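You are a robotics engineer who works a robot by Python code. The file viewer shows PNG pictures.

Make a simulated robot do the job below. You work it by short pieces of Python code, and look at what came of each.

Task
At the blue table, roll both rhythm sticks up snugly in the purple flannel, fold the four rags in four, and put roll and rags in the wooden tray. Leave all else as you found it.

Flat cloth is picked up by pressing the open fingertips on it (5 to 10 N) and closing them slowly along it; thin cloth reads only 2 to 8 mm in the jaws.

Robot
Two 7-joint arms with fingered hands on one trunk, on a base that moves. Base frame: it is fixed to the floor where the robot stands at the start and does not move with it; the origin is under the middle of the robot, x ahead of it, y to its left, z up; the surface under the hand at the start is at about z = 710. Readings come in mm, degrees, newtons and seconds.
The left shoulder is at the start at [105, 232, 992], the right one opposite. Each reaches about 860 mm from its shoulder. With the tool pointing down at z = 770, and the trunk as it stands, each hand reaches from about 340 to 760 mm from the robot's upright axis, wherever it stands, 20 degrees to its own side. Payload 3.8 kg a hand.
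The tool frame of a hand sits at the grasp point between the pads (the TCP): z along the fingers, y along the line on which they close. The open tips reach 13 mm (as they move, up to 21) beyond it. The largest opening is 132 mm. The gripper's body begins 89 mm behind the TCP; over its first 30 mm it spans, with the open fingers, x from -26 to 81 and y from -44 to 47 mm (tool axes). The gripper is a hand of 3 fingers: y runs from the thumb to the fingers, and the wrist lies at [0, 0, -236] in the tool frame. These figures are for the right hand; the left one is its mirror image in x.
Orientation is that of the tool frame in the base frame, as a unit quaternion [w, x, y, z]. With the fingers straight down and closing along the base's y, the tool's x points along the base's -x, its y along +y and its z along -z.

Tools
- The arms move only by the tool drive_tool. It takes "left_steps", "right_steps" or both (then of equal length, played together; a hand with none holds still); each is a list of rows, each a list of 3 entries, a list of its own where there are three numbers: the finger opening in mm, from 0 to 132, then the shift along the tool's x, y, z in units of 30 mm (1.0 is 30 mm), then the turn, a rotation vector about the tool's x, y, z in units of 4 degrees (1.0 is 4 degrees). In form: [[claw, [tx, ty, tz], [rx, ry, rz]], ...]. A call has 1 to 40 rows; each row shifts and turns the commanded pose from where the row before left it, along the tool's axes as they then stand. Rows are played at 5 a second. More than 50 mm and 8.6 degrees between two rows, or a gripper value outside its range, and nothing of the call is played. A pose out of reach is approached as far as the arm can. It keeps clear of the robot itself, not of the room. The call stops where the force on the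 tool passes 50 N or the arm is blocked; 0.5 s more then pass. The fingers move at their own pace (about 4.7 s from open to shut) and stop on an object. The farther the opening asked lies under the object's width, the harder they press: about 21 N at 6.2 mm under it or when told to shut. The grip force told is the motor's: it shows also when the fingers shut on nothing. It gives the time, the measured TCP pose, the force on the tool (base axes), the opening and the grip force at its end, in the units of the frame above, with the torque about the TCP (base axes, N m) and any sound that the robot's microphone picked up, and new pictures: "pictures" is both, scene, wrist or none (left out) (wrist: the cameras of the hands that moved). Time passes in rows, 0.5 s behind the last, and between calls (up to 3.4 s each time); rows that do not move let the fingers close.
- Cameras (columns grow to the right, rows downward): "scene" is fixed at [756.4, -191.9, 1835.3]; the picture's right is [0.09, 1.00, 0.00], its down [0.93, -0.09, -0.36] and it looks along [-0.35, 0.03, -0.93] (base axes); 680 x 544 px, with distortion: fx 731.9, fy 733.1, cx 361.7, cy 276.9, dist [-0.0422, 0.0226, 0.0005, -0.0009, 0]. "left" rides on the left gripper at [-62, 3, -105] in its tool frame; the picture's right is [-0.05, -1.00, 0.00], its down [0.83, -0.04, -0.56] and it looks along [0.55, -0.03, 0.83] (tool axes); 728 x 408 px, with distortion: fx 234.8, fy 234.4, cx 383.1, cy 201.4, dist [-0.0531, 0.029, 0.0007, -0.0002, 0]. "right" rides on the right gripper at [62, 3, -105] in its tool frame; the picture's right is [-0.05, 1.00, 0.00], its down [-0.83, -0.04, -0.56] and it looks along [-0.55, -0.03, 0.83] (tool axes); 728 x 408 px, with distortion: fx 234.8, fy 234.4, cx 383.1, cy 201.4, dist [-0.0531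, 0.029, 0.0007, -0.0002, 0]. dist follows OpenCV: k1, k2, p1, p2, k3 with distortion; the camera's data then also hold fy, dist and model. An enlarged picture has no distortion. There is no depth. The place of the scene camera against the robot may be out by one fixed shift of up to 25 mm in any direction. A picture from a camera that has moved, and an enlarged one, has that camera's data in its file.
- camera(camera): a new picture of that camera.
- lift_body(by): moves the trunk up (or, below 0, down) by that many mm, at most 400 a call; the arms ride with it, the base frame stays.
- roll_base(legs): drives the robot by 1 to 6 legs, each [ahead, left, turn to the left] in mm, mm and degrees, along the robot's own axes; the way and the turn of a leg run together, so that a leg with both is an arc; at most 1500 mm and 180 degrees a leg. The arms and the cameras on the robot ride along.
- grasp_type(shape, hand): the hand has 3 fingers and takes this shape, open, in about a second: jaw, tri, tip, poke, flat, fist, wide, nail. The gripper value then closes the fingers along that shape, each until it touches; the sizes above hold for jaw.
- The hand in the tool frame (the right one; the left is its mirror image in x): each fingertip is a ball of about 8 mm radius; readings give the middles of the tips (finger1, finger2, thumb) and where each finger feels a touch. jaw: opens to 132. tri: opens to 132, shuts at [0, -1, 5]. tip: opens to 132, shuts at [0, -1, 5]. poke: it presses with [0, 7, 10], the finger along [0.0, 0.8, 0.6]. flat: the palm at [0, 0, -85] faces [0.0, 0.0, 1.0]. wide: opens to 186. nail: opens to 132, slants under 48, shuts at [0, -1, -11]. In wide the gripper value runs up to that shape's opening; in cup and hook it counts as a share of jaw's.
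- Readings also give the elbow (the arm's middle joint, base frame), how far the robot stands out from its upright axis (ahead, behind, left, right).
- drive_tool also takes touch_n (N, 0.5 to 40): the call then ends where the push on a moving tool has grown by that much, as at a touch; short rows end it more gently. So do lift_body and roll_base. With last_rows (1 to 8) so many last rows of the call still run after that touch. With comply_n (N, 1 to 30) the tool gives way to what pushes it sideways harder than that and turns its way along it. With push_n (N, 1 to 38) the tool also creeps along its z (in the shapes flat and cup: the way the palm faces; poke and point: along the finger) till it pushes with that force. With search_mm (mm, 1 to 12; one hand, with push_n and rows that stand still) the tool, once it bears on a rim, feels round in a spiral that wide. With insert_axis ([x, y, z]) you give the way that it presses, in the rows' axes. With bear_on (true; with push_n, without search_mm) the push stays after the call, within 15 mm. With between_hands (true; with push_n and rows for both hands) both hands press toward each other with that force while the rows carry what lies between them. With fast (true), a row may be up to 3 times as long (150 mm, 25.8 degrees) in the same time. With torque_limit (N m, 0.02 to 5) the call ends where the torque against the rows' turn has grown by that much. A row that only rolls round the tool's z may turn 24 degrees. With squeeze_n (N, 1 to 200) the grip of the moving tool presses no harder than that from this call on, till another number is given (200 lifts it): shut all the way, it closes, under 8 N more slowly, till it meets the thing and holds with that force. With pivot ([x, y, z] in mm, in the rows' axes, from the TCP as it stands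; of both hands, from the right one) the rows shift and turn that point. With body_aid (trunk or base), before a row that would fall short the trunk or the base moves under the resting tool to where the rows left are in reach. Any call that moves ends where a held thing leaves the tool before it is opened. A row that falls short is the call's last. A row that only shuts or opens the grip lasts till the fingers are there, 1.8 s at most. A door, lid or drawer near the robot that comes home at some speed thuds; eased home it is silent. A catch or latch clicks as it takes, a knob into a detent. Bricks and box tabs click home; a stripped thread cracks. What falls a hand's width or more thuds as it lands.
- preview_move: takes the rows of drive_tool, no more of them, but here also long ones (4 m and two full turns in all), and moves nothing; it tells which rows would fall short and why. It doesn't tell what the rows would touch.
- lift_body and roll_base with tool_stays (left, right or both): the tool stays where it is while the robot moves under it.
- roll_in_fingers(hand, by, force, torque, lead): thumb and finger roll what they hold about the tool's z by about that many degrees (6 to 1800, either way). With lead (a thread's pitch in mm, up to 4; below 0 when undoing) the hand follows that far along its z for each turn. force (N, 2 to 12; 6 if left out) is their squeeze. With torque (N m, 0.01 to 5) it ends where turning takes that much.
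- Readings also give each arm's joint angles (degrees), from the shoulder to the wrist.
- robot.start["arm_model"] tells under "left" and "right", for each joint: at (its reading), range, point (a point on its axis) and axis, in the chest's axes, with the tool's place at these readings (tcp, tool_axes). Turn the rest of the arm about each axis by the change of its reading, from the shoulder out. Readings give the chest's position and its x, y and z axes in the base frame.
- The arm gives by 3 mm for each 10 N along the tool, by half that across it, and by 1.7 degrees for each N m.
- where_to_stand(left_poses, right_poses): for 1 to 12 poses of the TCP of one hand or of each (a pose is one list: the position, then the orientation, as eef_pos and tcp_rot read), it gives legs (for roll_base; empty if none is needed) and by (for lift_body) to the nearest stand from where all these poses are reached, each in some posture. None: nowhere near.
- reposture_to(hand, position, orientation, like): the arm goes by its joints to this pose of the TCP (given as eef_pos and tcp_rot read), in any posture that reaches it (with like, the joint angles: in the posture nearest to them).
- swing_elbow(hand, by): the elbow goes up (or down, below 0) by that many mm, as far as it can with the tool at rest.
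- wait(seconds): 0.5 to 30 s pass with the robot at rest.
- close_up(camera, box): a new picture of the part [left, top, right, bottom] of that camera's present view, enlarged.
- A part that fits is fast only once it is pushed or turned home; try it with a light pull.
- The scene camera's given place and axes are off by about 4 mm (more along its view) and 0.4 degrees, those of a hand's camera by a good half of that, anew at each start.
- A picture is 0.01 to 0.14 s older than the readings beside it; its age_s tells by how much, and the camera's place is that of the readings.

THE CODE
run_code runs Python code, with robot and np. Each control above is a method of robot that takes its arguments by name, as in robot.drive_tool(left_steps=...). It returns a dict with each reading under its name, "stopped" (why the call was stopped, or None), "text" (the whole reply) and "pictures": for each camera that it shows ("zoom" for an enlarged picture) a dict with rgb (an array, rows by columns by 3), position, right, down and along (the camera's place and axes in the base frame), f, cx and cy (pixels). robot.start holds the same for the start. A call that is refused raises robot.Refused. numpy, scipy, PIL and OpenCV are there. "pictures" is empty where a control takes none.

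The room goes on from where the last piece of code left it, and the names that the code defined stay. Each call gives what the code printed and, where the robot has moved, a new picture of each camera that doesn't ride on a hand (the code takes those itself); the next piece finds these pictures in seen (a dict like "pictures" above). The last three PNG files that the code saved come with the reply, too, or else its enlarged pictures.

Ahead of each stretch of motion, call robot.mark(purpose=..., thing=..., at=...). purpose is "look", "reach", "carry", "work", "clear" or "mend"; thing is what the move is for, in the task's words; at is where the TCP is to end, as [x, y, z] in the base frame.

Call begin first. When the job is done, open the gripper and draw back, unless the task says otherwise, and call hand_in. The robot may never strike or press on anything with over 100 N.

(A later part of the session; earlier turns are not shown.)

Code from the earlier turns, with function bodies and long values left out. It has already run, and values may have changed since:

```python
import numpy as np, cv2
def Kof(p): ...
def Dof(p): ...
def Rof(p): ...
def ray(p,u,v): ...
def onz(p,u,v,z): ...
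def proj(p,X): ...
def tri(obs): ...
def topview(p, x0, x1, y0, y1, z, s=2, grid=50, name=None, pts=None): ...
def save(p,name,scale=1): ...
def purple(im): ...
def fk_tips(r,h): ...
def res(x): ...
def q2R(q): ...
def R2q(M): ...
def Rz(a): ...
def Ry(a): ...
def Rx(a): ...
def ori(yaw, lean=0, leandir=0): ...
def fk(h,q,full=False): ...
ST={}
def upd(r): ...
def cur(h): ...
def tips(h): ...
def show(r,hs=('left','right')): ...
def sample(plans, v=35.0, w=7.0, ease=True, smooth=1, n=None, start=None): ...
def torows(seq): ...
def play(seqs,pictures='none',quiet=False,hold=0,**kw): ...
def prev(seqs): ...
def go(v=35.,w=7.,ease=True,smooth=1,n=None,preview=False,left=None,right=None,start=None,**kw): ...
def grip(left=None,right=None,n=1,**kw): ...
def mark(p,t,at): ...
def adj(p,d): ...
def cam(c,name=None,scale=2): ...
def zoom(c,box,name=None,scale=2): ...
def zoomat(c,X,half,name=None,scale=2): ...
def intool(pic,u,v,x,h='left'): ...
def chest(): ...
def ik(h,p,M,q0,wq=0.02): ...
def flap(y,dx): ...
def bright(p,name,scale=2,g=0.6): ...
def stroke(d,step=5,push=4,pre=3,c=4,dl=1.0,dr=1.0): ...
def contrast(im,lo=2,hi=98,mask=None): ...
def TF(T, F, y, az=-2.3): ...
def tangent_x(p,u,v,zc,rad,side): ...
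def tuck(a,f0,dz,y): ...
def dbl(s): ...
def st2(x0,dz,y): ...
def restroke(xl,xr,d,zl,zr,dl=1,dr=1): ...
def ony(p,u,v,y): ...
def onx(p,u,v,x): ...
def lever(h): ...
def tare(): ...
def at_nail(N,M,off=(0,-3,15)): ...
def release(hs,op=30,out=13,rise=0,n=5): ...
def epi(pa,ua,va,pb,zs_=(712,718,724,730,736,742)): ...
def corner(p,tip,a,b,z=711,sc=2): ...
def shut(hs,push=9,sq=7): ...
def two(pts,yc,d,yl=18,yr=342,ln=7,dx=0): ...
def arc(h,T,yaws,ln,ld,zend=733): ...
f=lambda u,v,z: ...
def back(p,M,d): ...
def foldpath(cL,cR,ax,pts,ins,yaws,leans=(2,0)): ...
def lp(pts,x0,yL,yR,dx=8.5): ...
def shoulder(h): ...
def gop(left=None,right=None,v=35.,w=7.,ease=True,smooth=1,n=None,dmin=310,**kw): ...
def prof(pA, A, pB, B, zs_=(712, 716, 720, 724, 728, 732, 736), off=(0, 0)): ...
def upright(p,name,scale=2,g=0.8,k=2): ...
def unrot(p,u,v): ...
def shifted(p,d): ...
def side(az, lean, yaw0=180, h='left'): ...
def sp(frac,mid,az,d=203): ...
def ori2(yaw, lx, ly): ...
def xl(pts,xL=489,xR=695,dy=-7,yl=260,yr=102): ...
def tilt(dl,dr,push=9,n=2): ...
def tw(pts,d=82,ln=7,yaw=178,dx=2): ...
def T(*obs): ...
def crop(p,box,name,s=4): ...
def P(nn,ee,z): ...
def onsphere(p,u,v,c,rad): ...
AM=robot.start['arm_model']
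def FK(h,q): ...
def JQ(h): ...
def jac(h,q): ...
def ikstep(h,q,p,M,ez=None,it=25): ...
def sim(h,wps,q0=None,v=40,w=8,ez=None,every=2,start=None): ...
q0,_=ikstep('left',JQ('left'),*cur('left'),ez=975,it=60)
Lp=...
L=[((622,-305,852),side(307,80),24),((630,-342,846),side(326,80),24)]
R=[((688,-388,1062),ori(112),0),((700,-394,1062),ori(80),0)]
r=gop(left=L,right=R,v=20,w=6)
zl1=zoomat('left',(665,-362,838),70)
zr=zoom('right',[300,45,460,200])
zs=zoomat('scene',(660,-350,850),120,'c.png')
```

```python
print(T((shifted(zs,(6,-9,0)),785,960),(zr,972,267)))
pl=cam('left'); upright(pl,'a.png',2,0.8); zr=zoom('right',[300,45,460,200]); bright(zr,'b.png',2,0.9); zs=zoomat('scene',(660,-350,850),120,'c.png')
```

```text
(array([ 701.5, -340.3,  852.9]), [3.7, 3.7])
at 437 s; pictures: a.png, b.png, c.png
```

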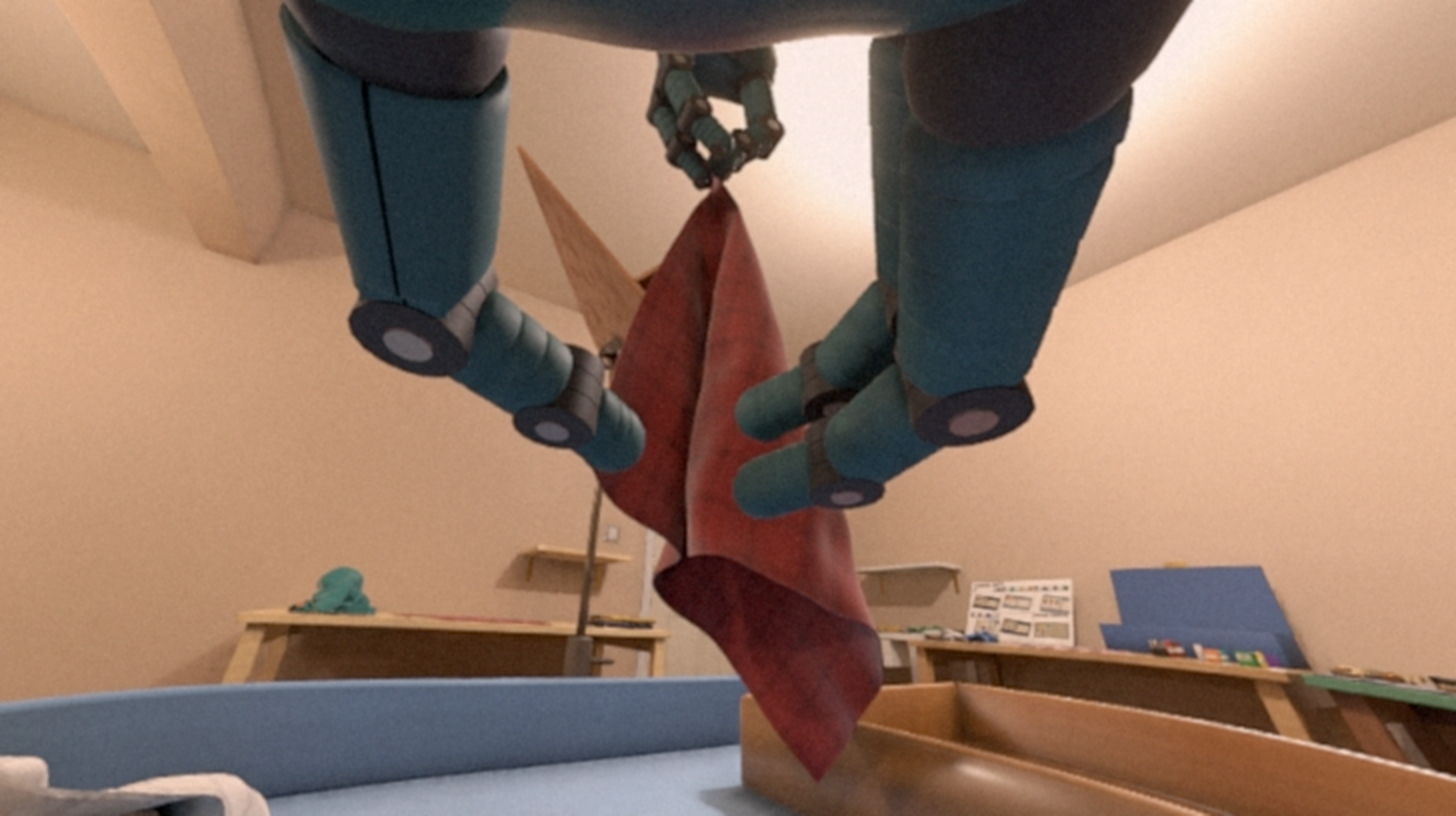

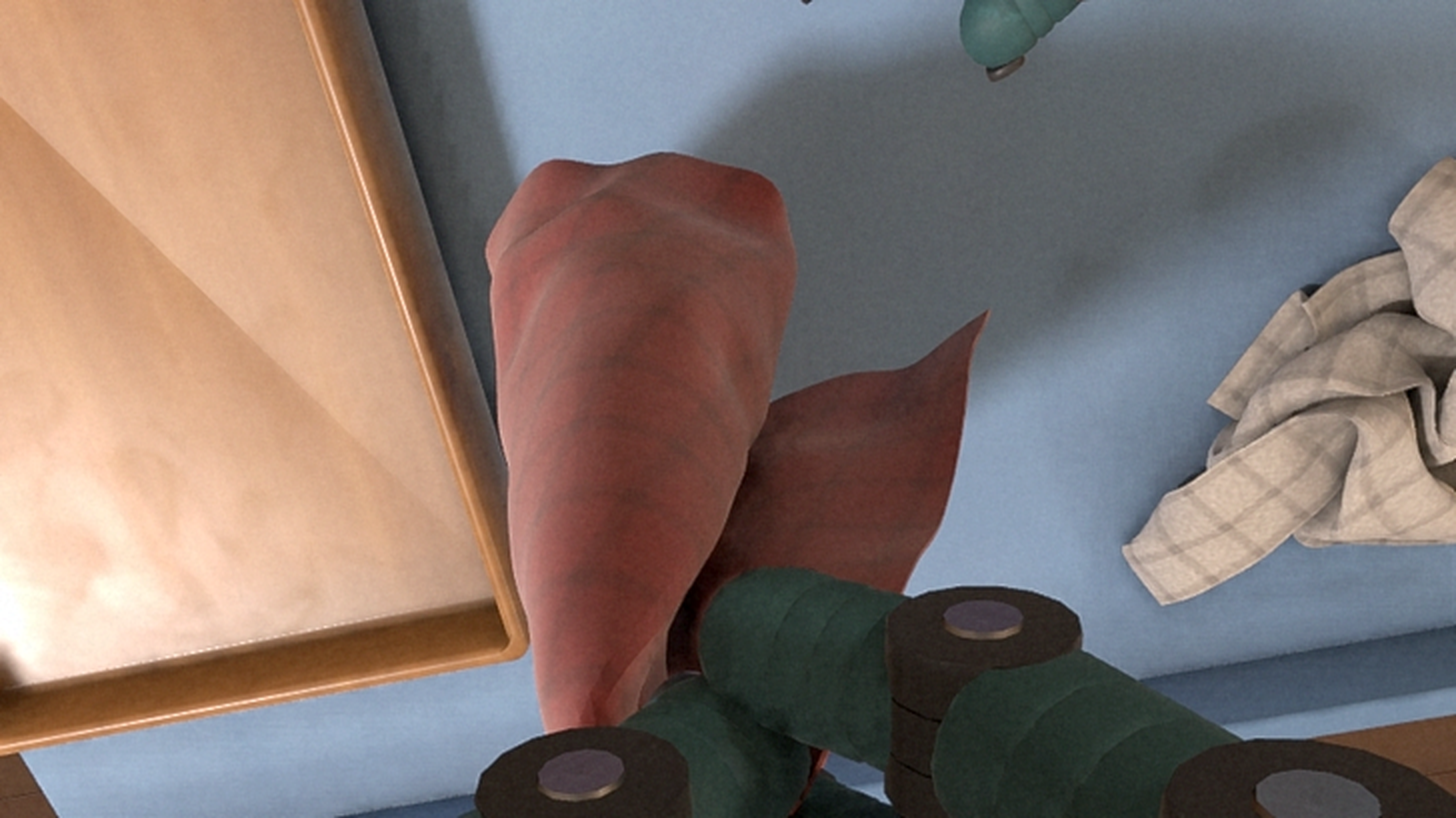

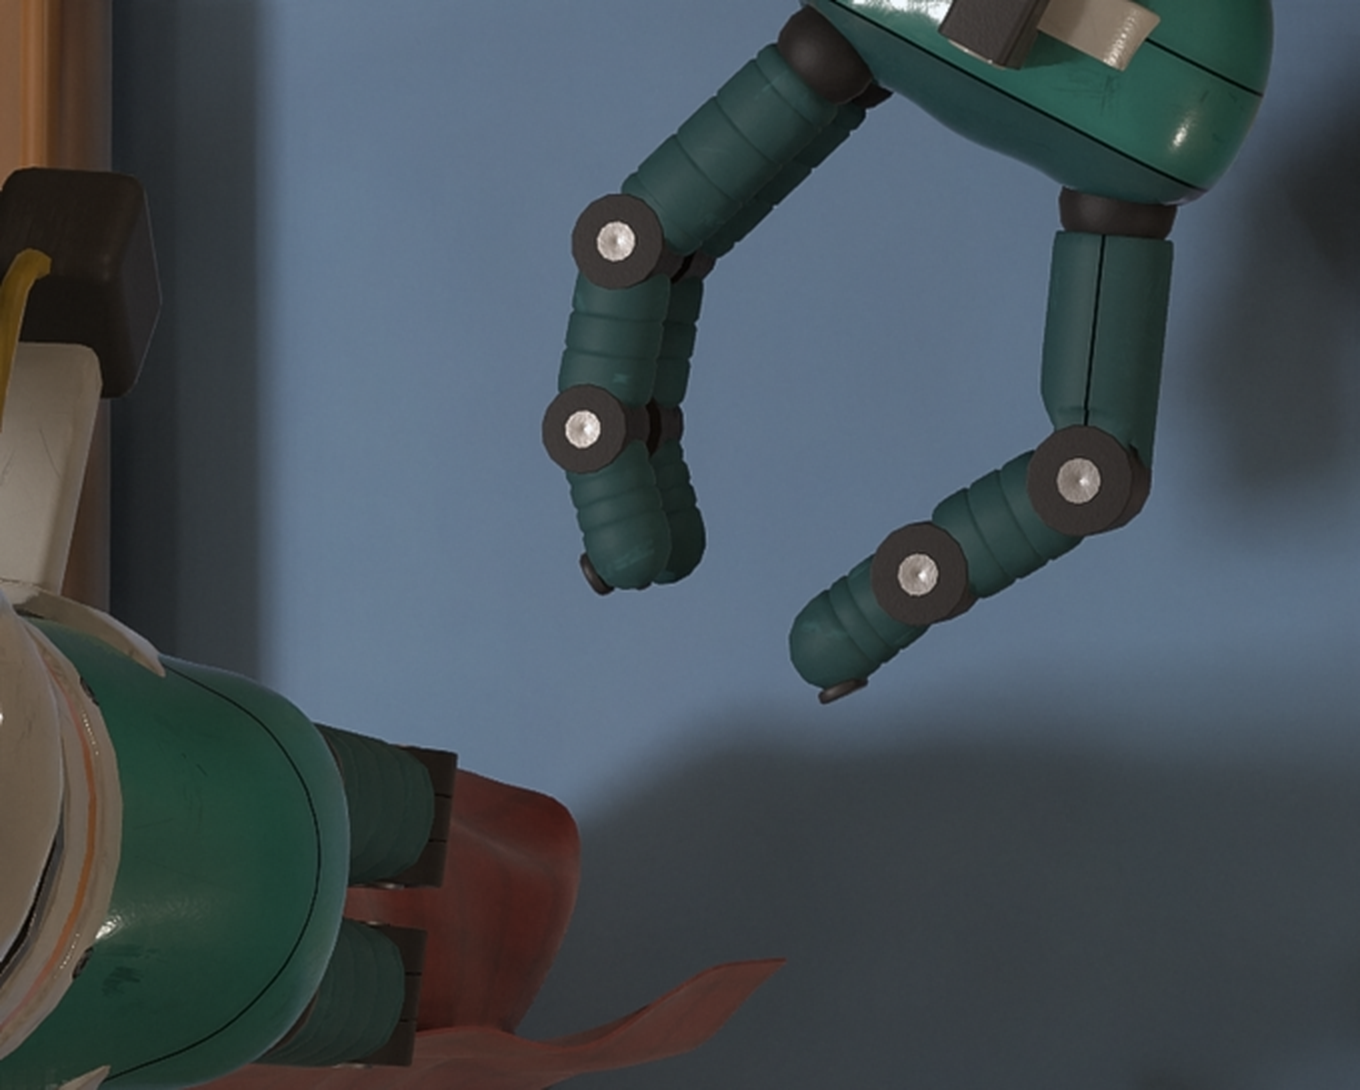

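```python
r=upd(robot.wait(seconds=3))
pl=cam('left'); upright(pl,'a.png',2,0.8); zr=zoom('right',[300,45,460,200]); bright(zr,'b.png',2,0.9); zs=zoomat('scene',(660,-350,850),120,'c.png')
```

```text
at 440 s; pictures: scene, a.png, b.png, c.png
```

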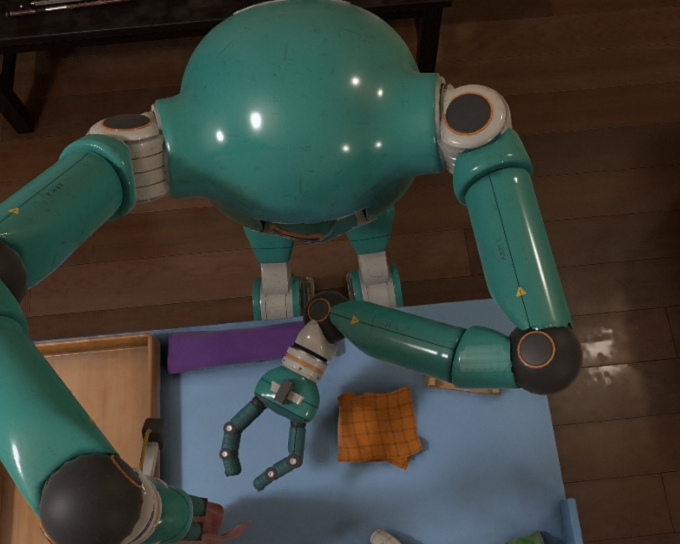

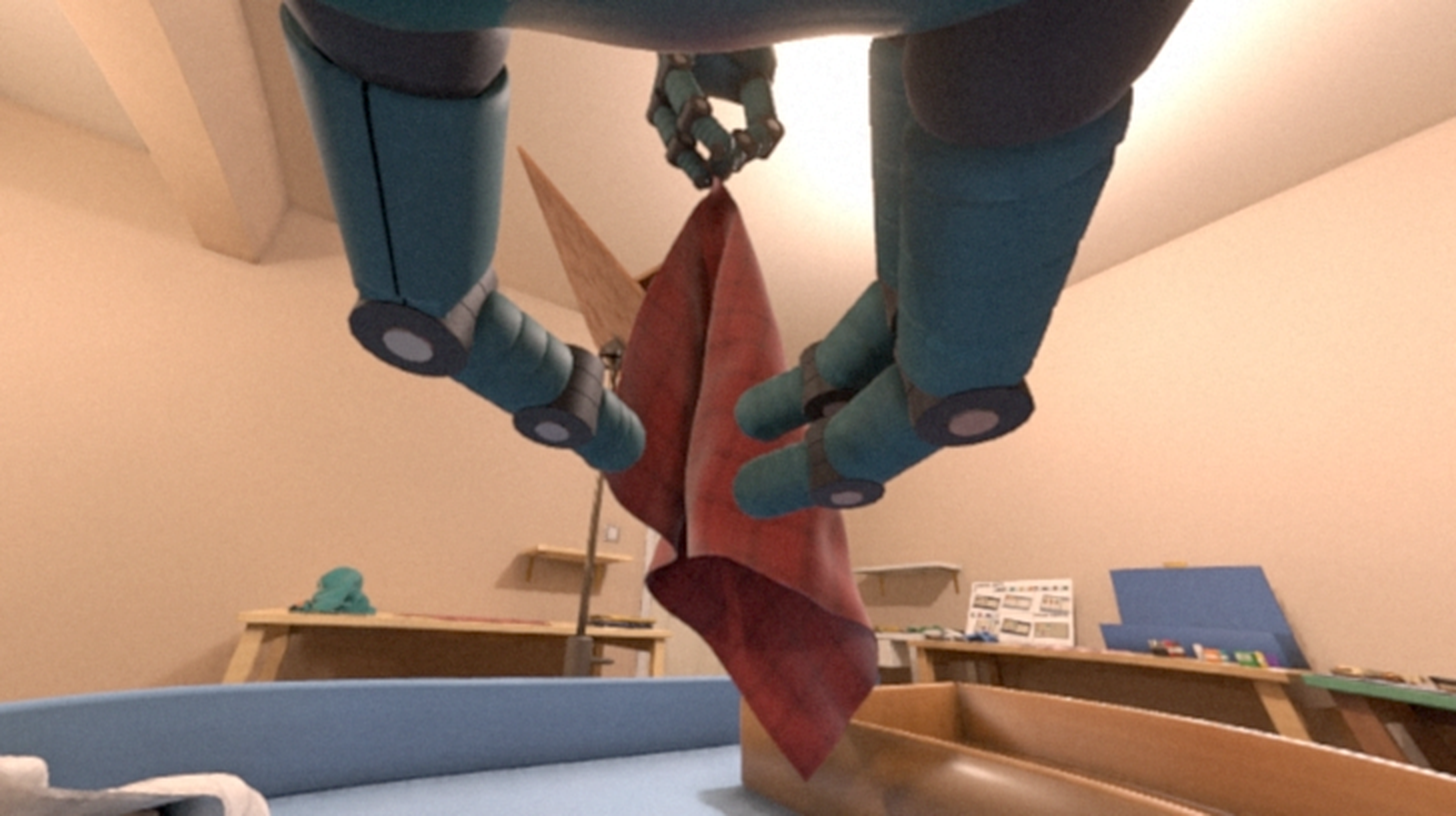

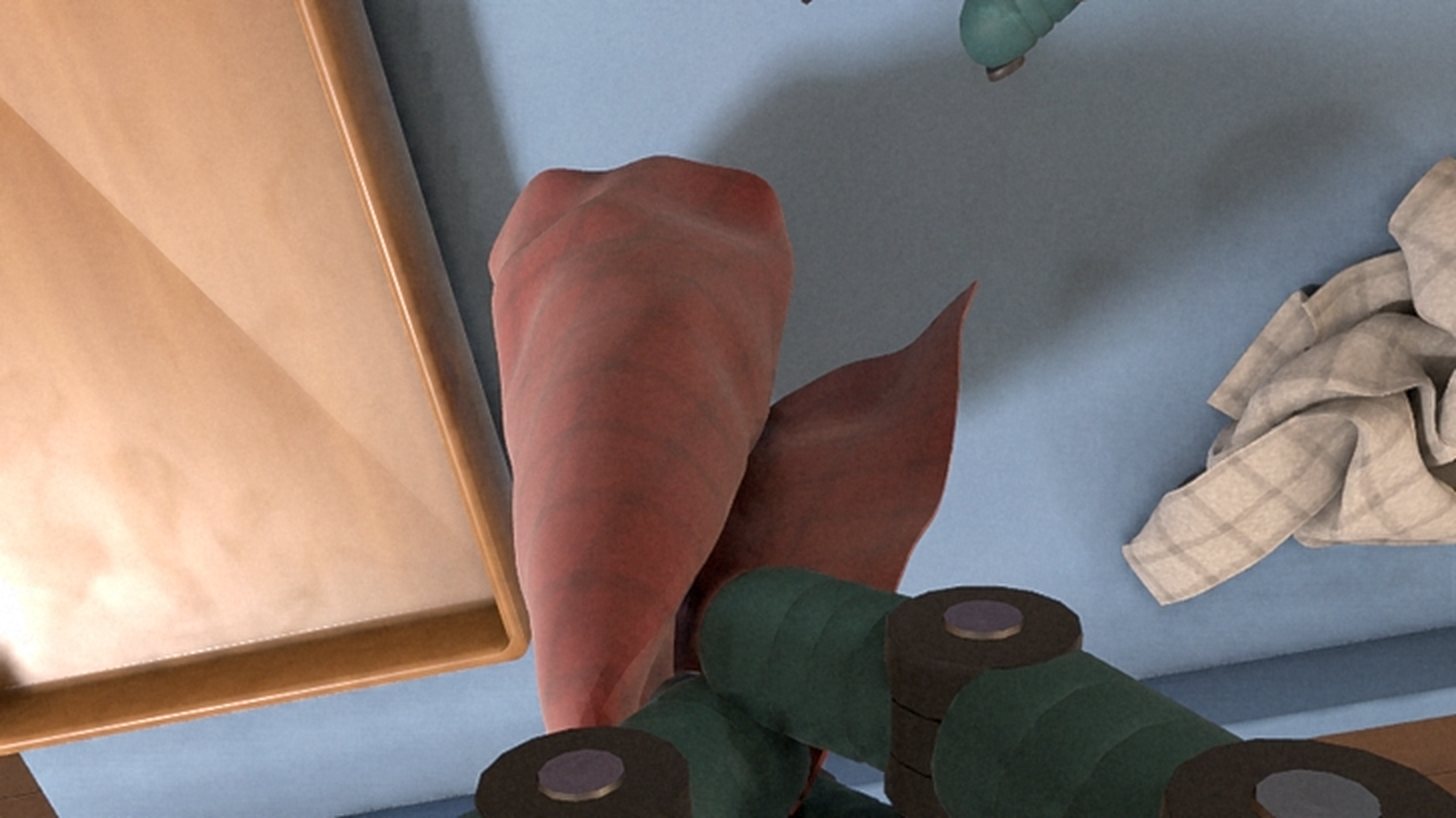

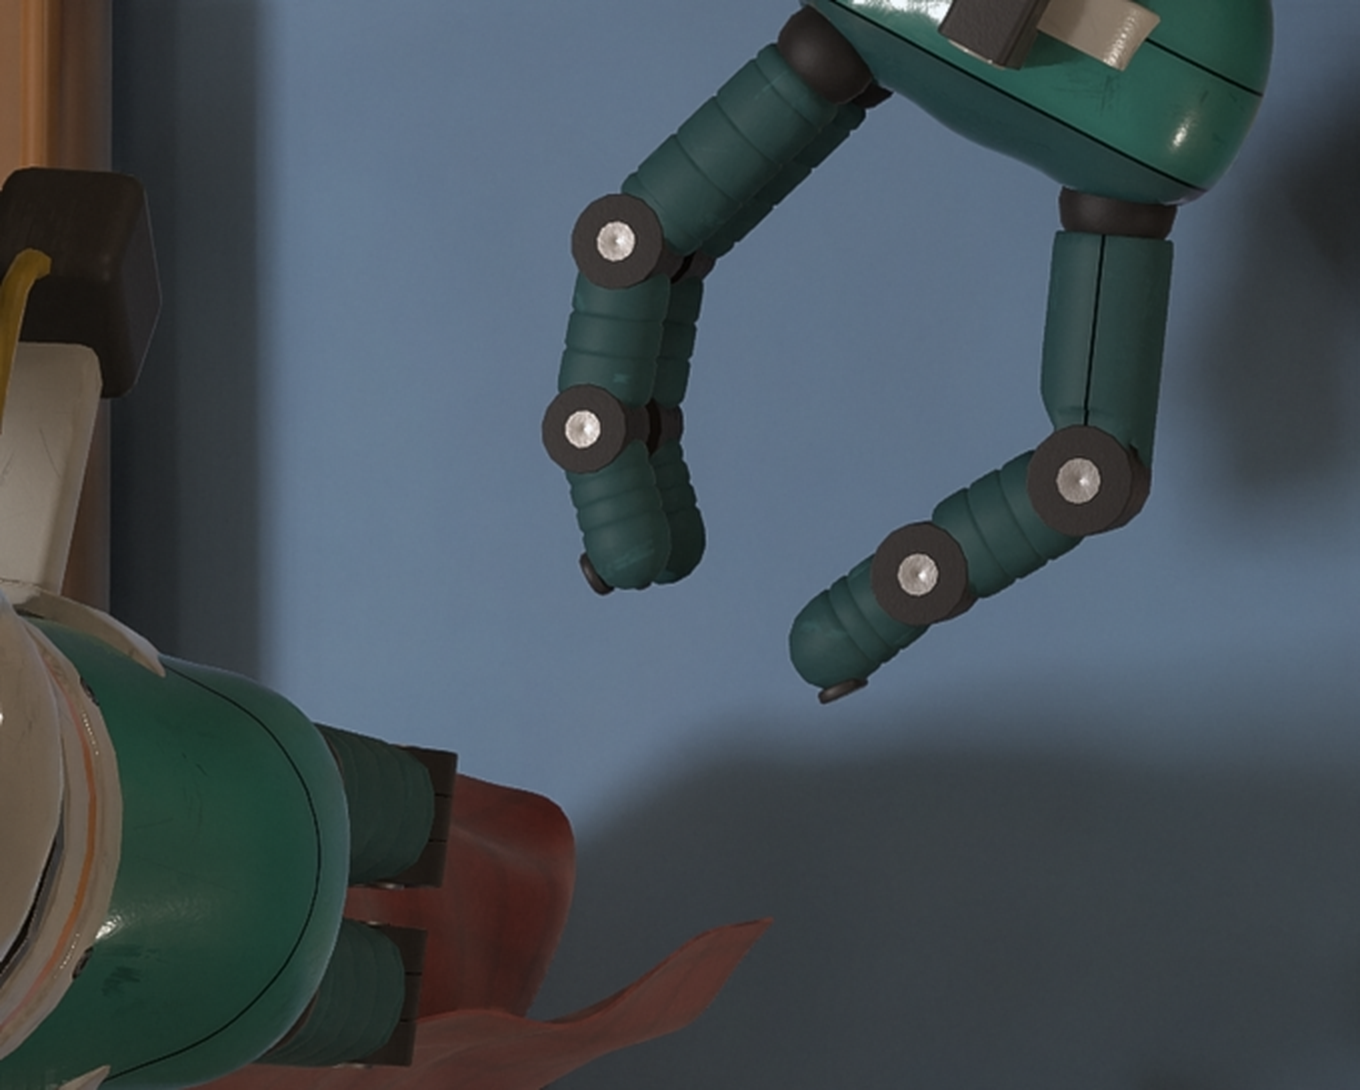

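```python
tp=tips('left'); print(tp.round(1))
th=onz(zs,826/2,652/2,tp[2][2]); offL=tp[2]-th; print('offL',offL.round(1))
pin=cur('right')[0]+[0,0,-4]
print(onsphere(zr,978/2,282/2,pin,222).round(1),onsphere(zr,978/2,282/2,pin,230).round(1))
for z in (835,845,855):
    X=onz(zs,772/2,920/2,z)+offL; print(z,X.round(1),(np.array(pl['rgb'].shape[1::-1])-1-proj(pl,X)[0])*2)
zl1=zoomat('left',(688,-340,840),70); upright(zl1,'a.png',2,0.7)
```

```text
[[ 621.  -360.   833.9]
 [ 625.2 -363.4  857.1]
 [ 645.3 -325.5  844.8]]
offL [-0.6 -0.6  0. ]
[ 704.1 -335.7  843.7] [ 705.7 -334.6  835.8]
835 [ 689.7 -338.9  835. ] [584.58803424 509.01721869]
845 [ 690.2 -337.5  845. ] [583.85342862 480.46422767]
855 [ 690.8 -336.   855. ] [583.18509563 453.10069879]
at 440 s; pictures: a.png
```

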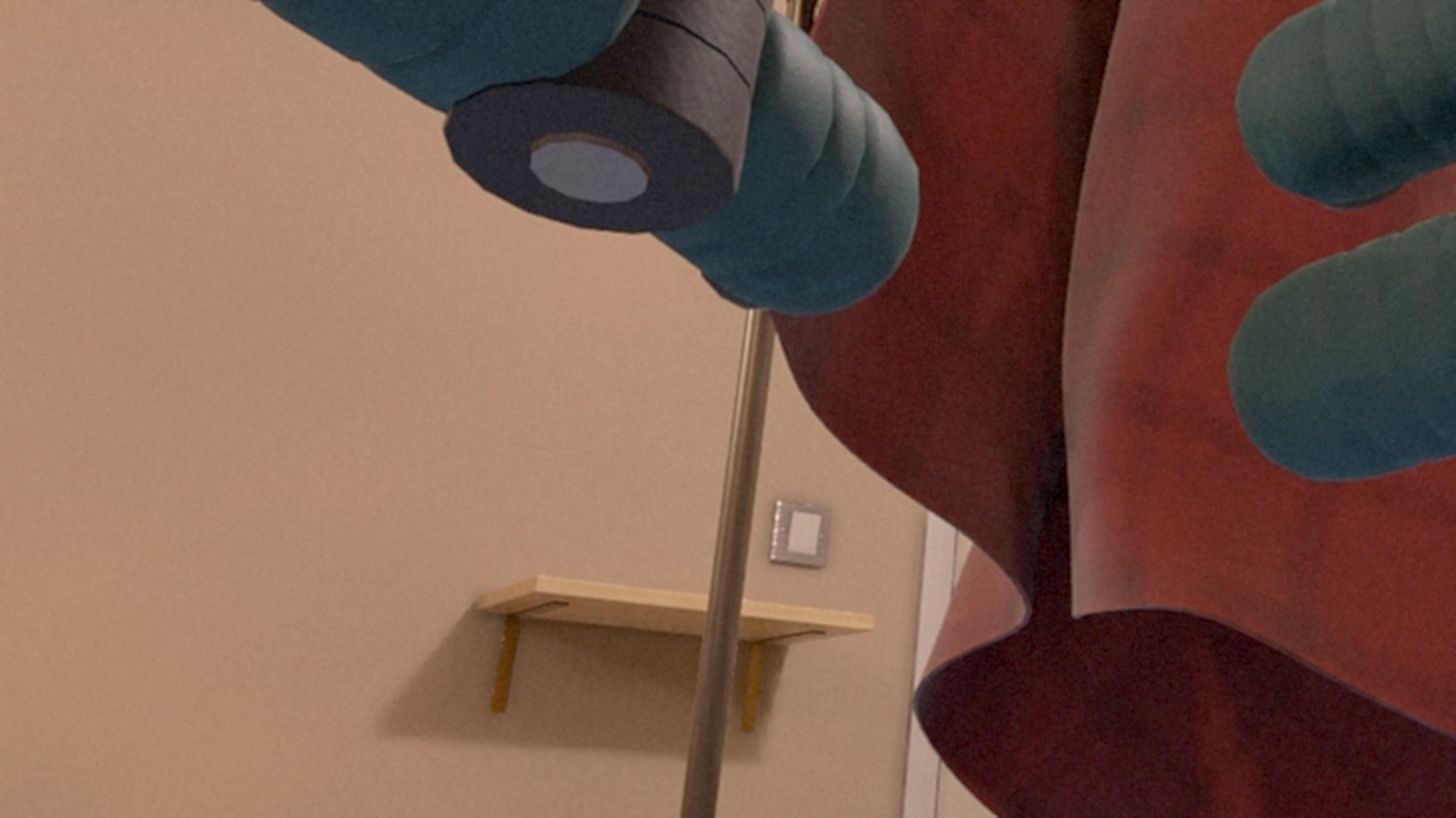

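```python
mark('reach','red rag (second corner)',(672,-312,866))
r=gop(left=[((648,-318,856),side(316,80),22),((672,-312,866),side(308,80),22)],v=16,w=6); print(ST['left_elbow'])
zl2=zoomat('left',(691,-336,858),55); upright(zl2,'a.png',2,0.7); zs=zoomat('scene',(680,-330,860),70,'c.png')
```

```text
t 441.4 stopped: None
  left [ 672.  -312.   865.4] yaw -142.1 z [ 0.61 -0.78 -0.17] F [-0.1, -0.2, -0.4] gap 21.6 gf 0.0 q [123, 57, -100, 124, -17, -42, 24]
  | left joints allow a turn about the tool's z of: [240.0, -290.0]
  | stops so far: 2
[520.0, 146.0, 1023.9]
at 441 s; pictures: scene, a.png, c.png
```

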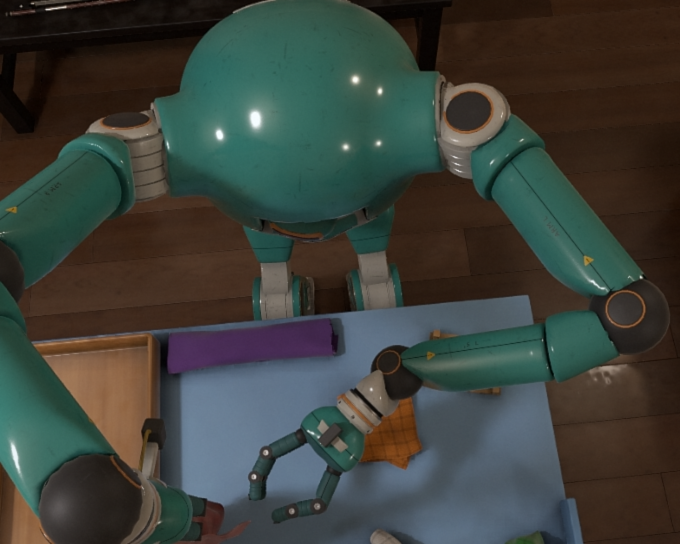

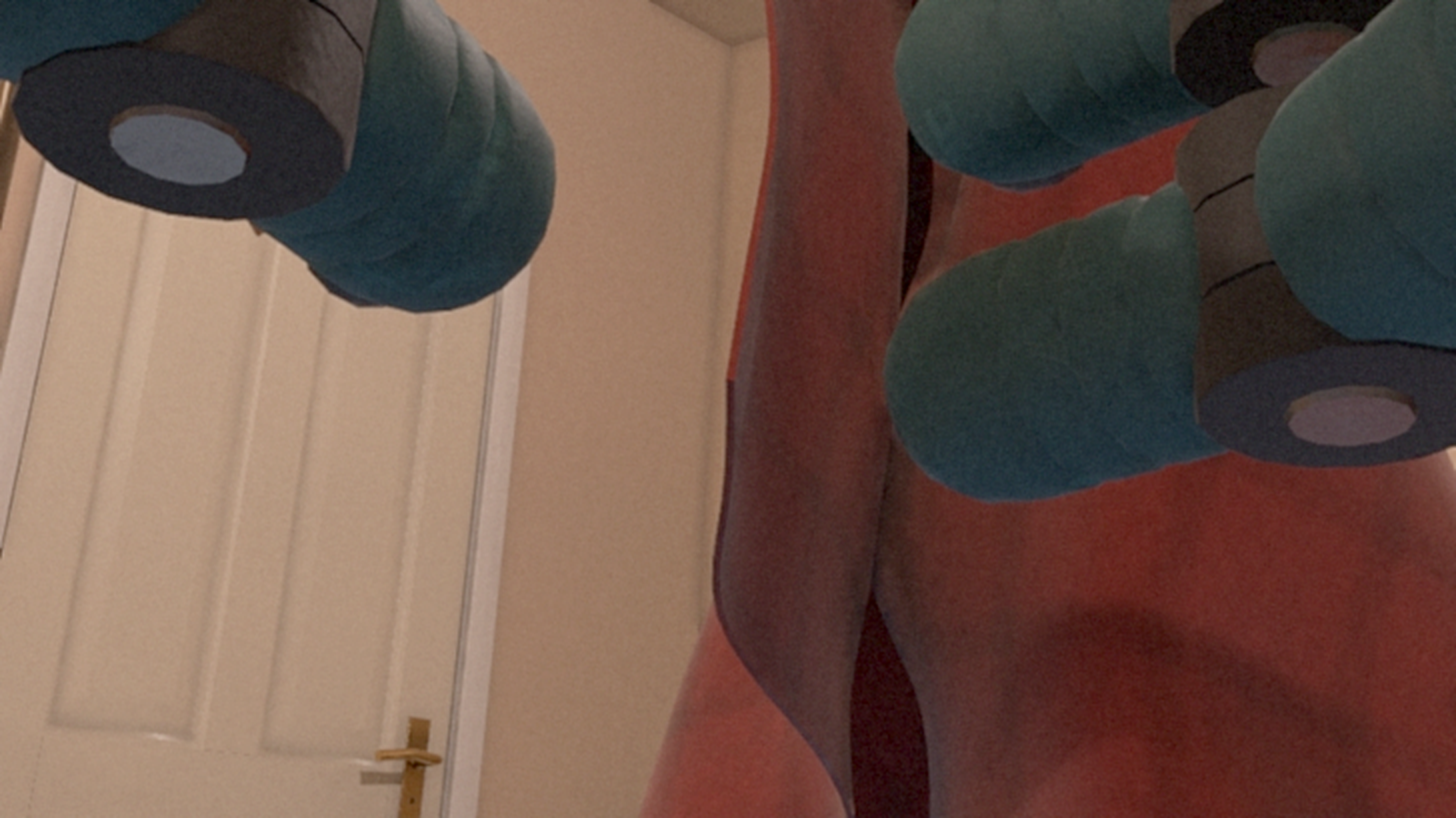

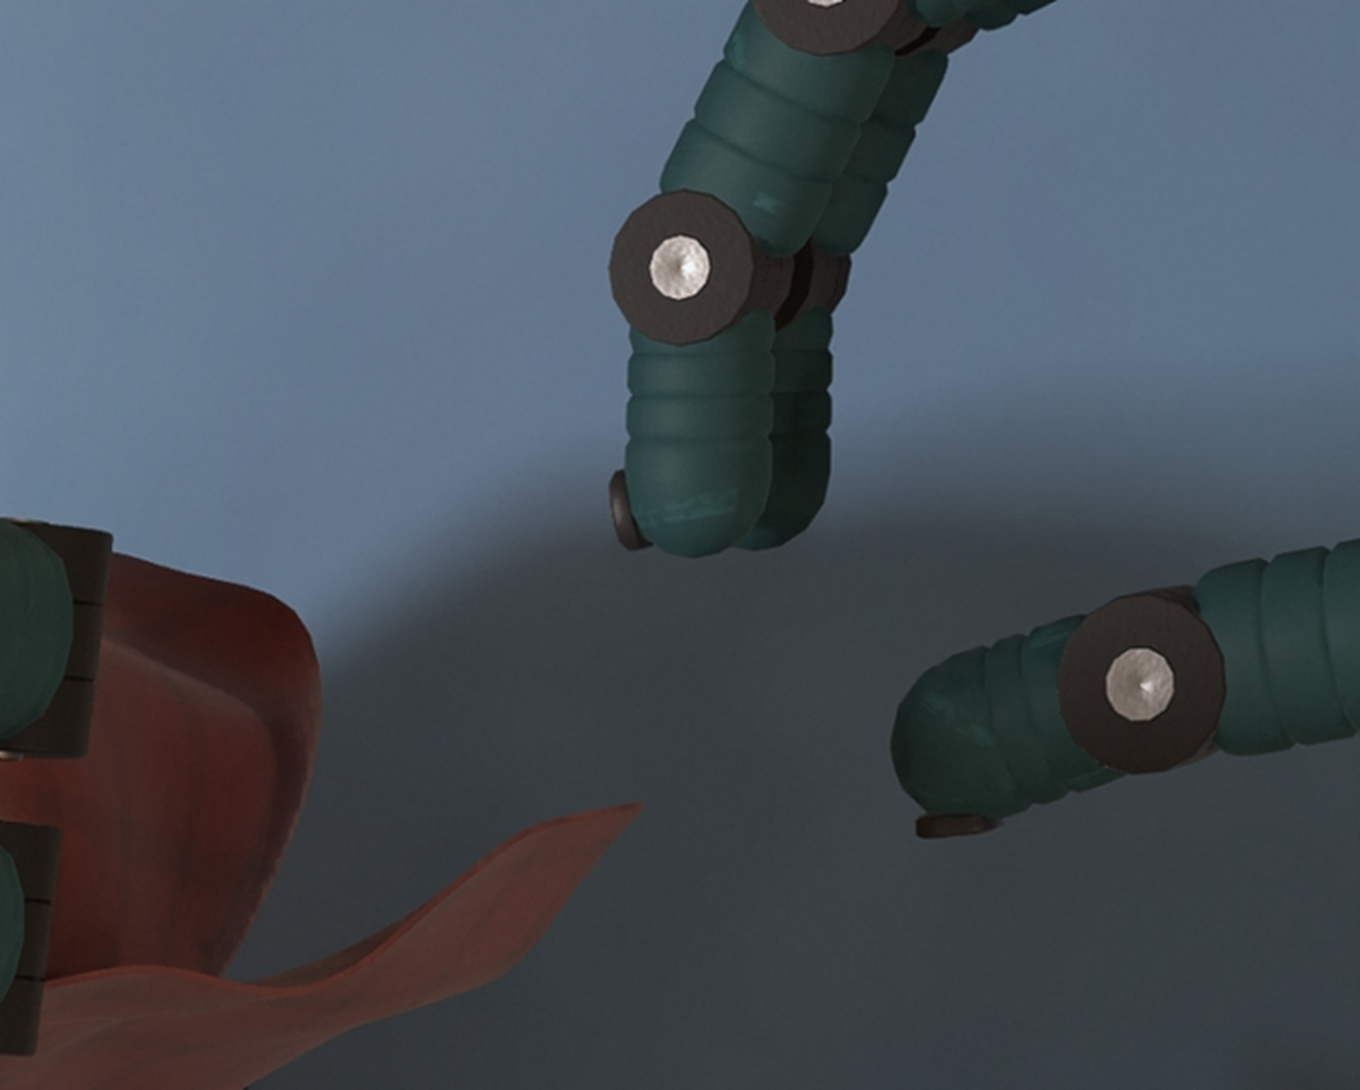

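```python
tp=tips('left'); offL=tp[2]-onz(zs,965/2,735/2,tp[2][2]); print(offL.round(1)); S=shifted(zs,offL)
def TL(zl,a,S,b): 
    X,e=tri([(zl,*unrot(zl,*a)),(S,b[0]/2,b[1]/2)]); return X.round(1),e
print(TL(zl2,(730,378),S,(643,803)),TL(zl2,(716,595),S,(505,975)),TL(zl2,(772,100),S,(530,828)))
```

```text
[ 1.1 -1.9  0. ]
(array([ 691.8, -337. ,  859.7]), [0.6, 0.6]) (array([ 706.5, -354.4,  846.7]), [0.9, 0.9]) (array([ 694.7, -344.5,  886.6]), [0.4, 0.4])
at 441 s; pictures: none, as the robot has not moved
```

```python
mark('reach','red rag (second corner)',(697,-345,867))
r=gop(left=[((697,-345,867),side(308,76),22)],v=14,w=6)
r=grip(left=0,n=1,squeeze_n=7); print(ST['left_elbow'])
zl2=zoomat('left',cur('left')[0],55); upright(zl2,'a.png',2,0.7); zs=zoomat('scene',(680,-330,860),70,'c.png')
```

```text
t 442.6 stopped: None
  left [ 697.2 -345.3  867.6] yaw -142.0 z [ 0.6  -0.76 -0.24] F [0.1, -0.5, -0.5] gap 21.6 gf 0.1 q [129, 51, -102, 116, -7, -38, 21]
  | left joints allow a turn about the tool's z of: [250.0, -290.0]
  | stops so far: 2
t 443.9 stopped: None
  left [ 697.3 -345.3  866.9] yaw -142.0 z [ 0.6  -0.76 -0.24] F [0.2, -0.5, -0.4] gap 0.0 gf 6.0 q [129, 51, -102, 116, -7, -38, 21]
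  | left_mean force: [0.08, -0.52, -0.53]
  | right_mean force: [-0.08, -0.63, 0.2]
  | left joints allow a turn about the tool's z of: [250.0, -290.0]
  | stops so far: 2
[531.0, 108.1, 1045.0]
at 445 s; pictures: scene, a.png, c.png
```

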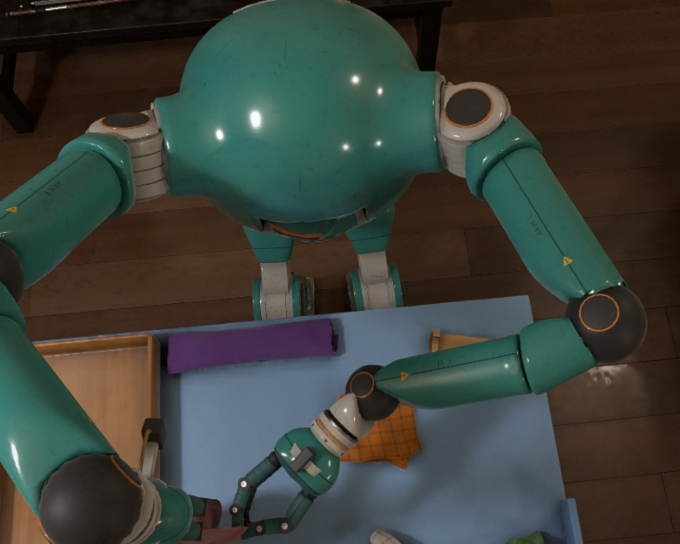

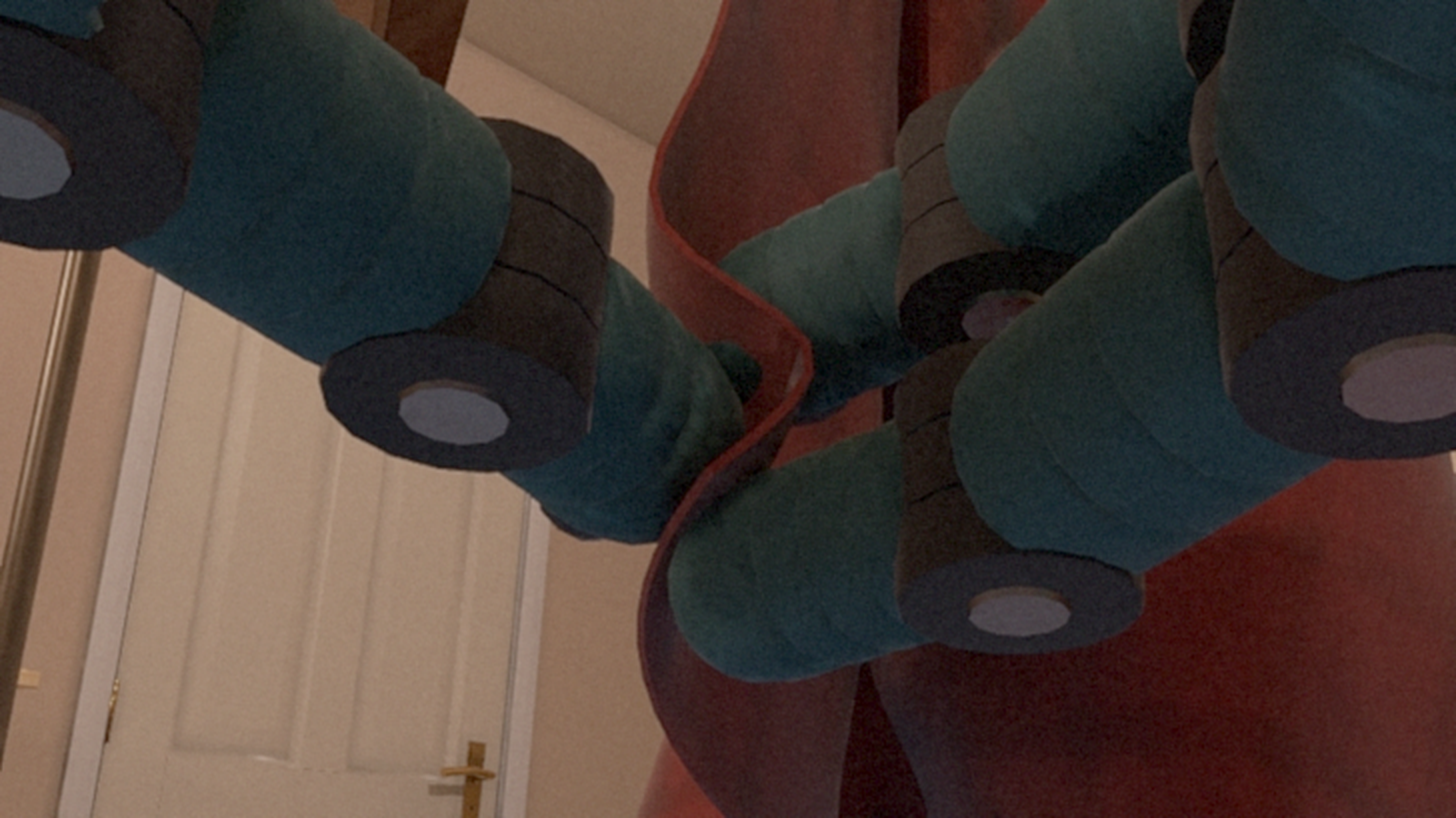

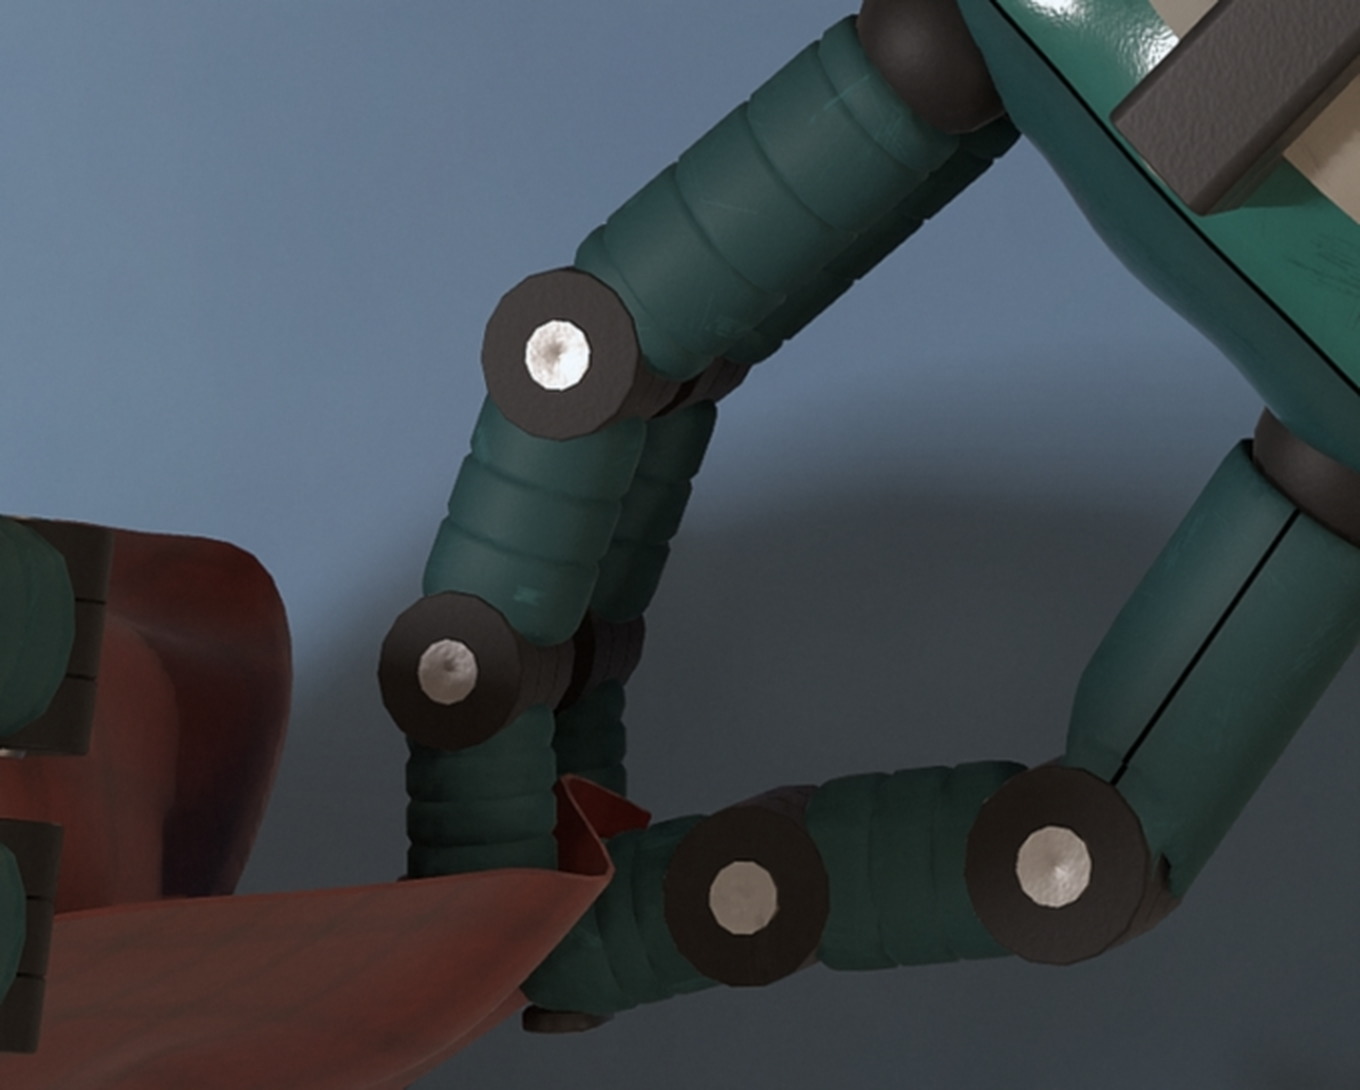

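```python
Lw=[((642,-338,885),side(316,64),0),((562,-308,930),side(334,38),0),((497,-268,965),side(350,12),0)]
Rw=[((703,-384,1058),ori(84),0),((700,-338,1025),ori(90),0),((690,-273,966),ori(97,3,180),0)]
for a,b in zip(Lw,Rw): print(np.linalg.norm(np.array(a[0])-np.array(b[0])).round())
mark('work','red rag (spread it by two corners)',(497,-268,965))
r=gop(left=Lw,right=Rw,v=26,w=6); print(ST['left_elbow'],ST['right_elbow'])
pl=cam('left','a.png'); pr=cam('right','b.png'); zs=zoomat('scene',(590,-270,880),170,'c.png')
```

```text
189.0
170.0
193.0
t 448.2 stopped: None
  left [ 497.3 -269.   965.3] yaw -100.1 z [ 0.2  -0.03 -0.98] F [2.1, -0.5, -0.4] gap 0.0 gf 7.7 q [153, 42, -73, 110, 112, -93, 4]
  right [ 689.5 -272.5  966.7] yaw 97.2 z [-0.05  0.   -1.  ] F [-2.6, -0.5, 0.4] gap 0.0 gf 6.7 q [153, 45, -97, 67, -56, 97, 136]
  | left joints allow a turn about the tool's z of: [180.0, -170.0]
  | right joints allow a turn about the tool's z of: [40.0, -310.0]
  | stops so far: 2
[497.1, 33.0, 1170.0] [503.0, -493.0, 1160.0]
at 450 s; pictures: scene, a.png, b.png, c.png
```

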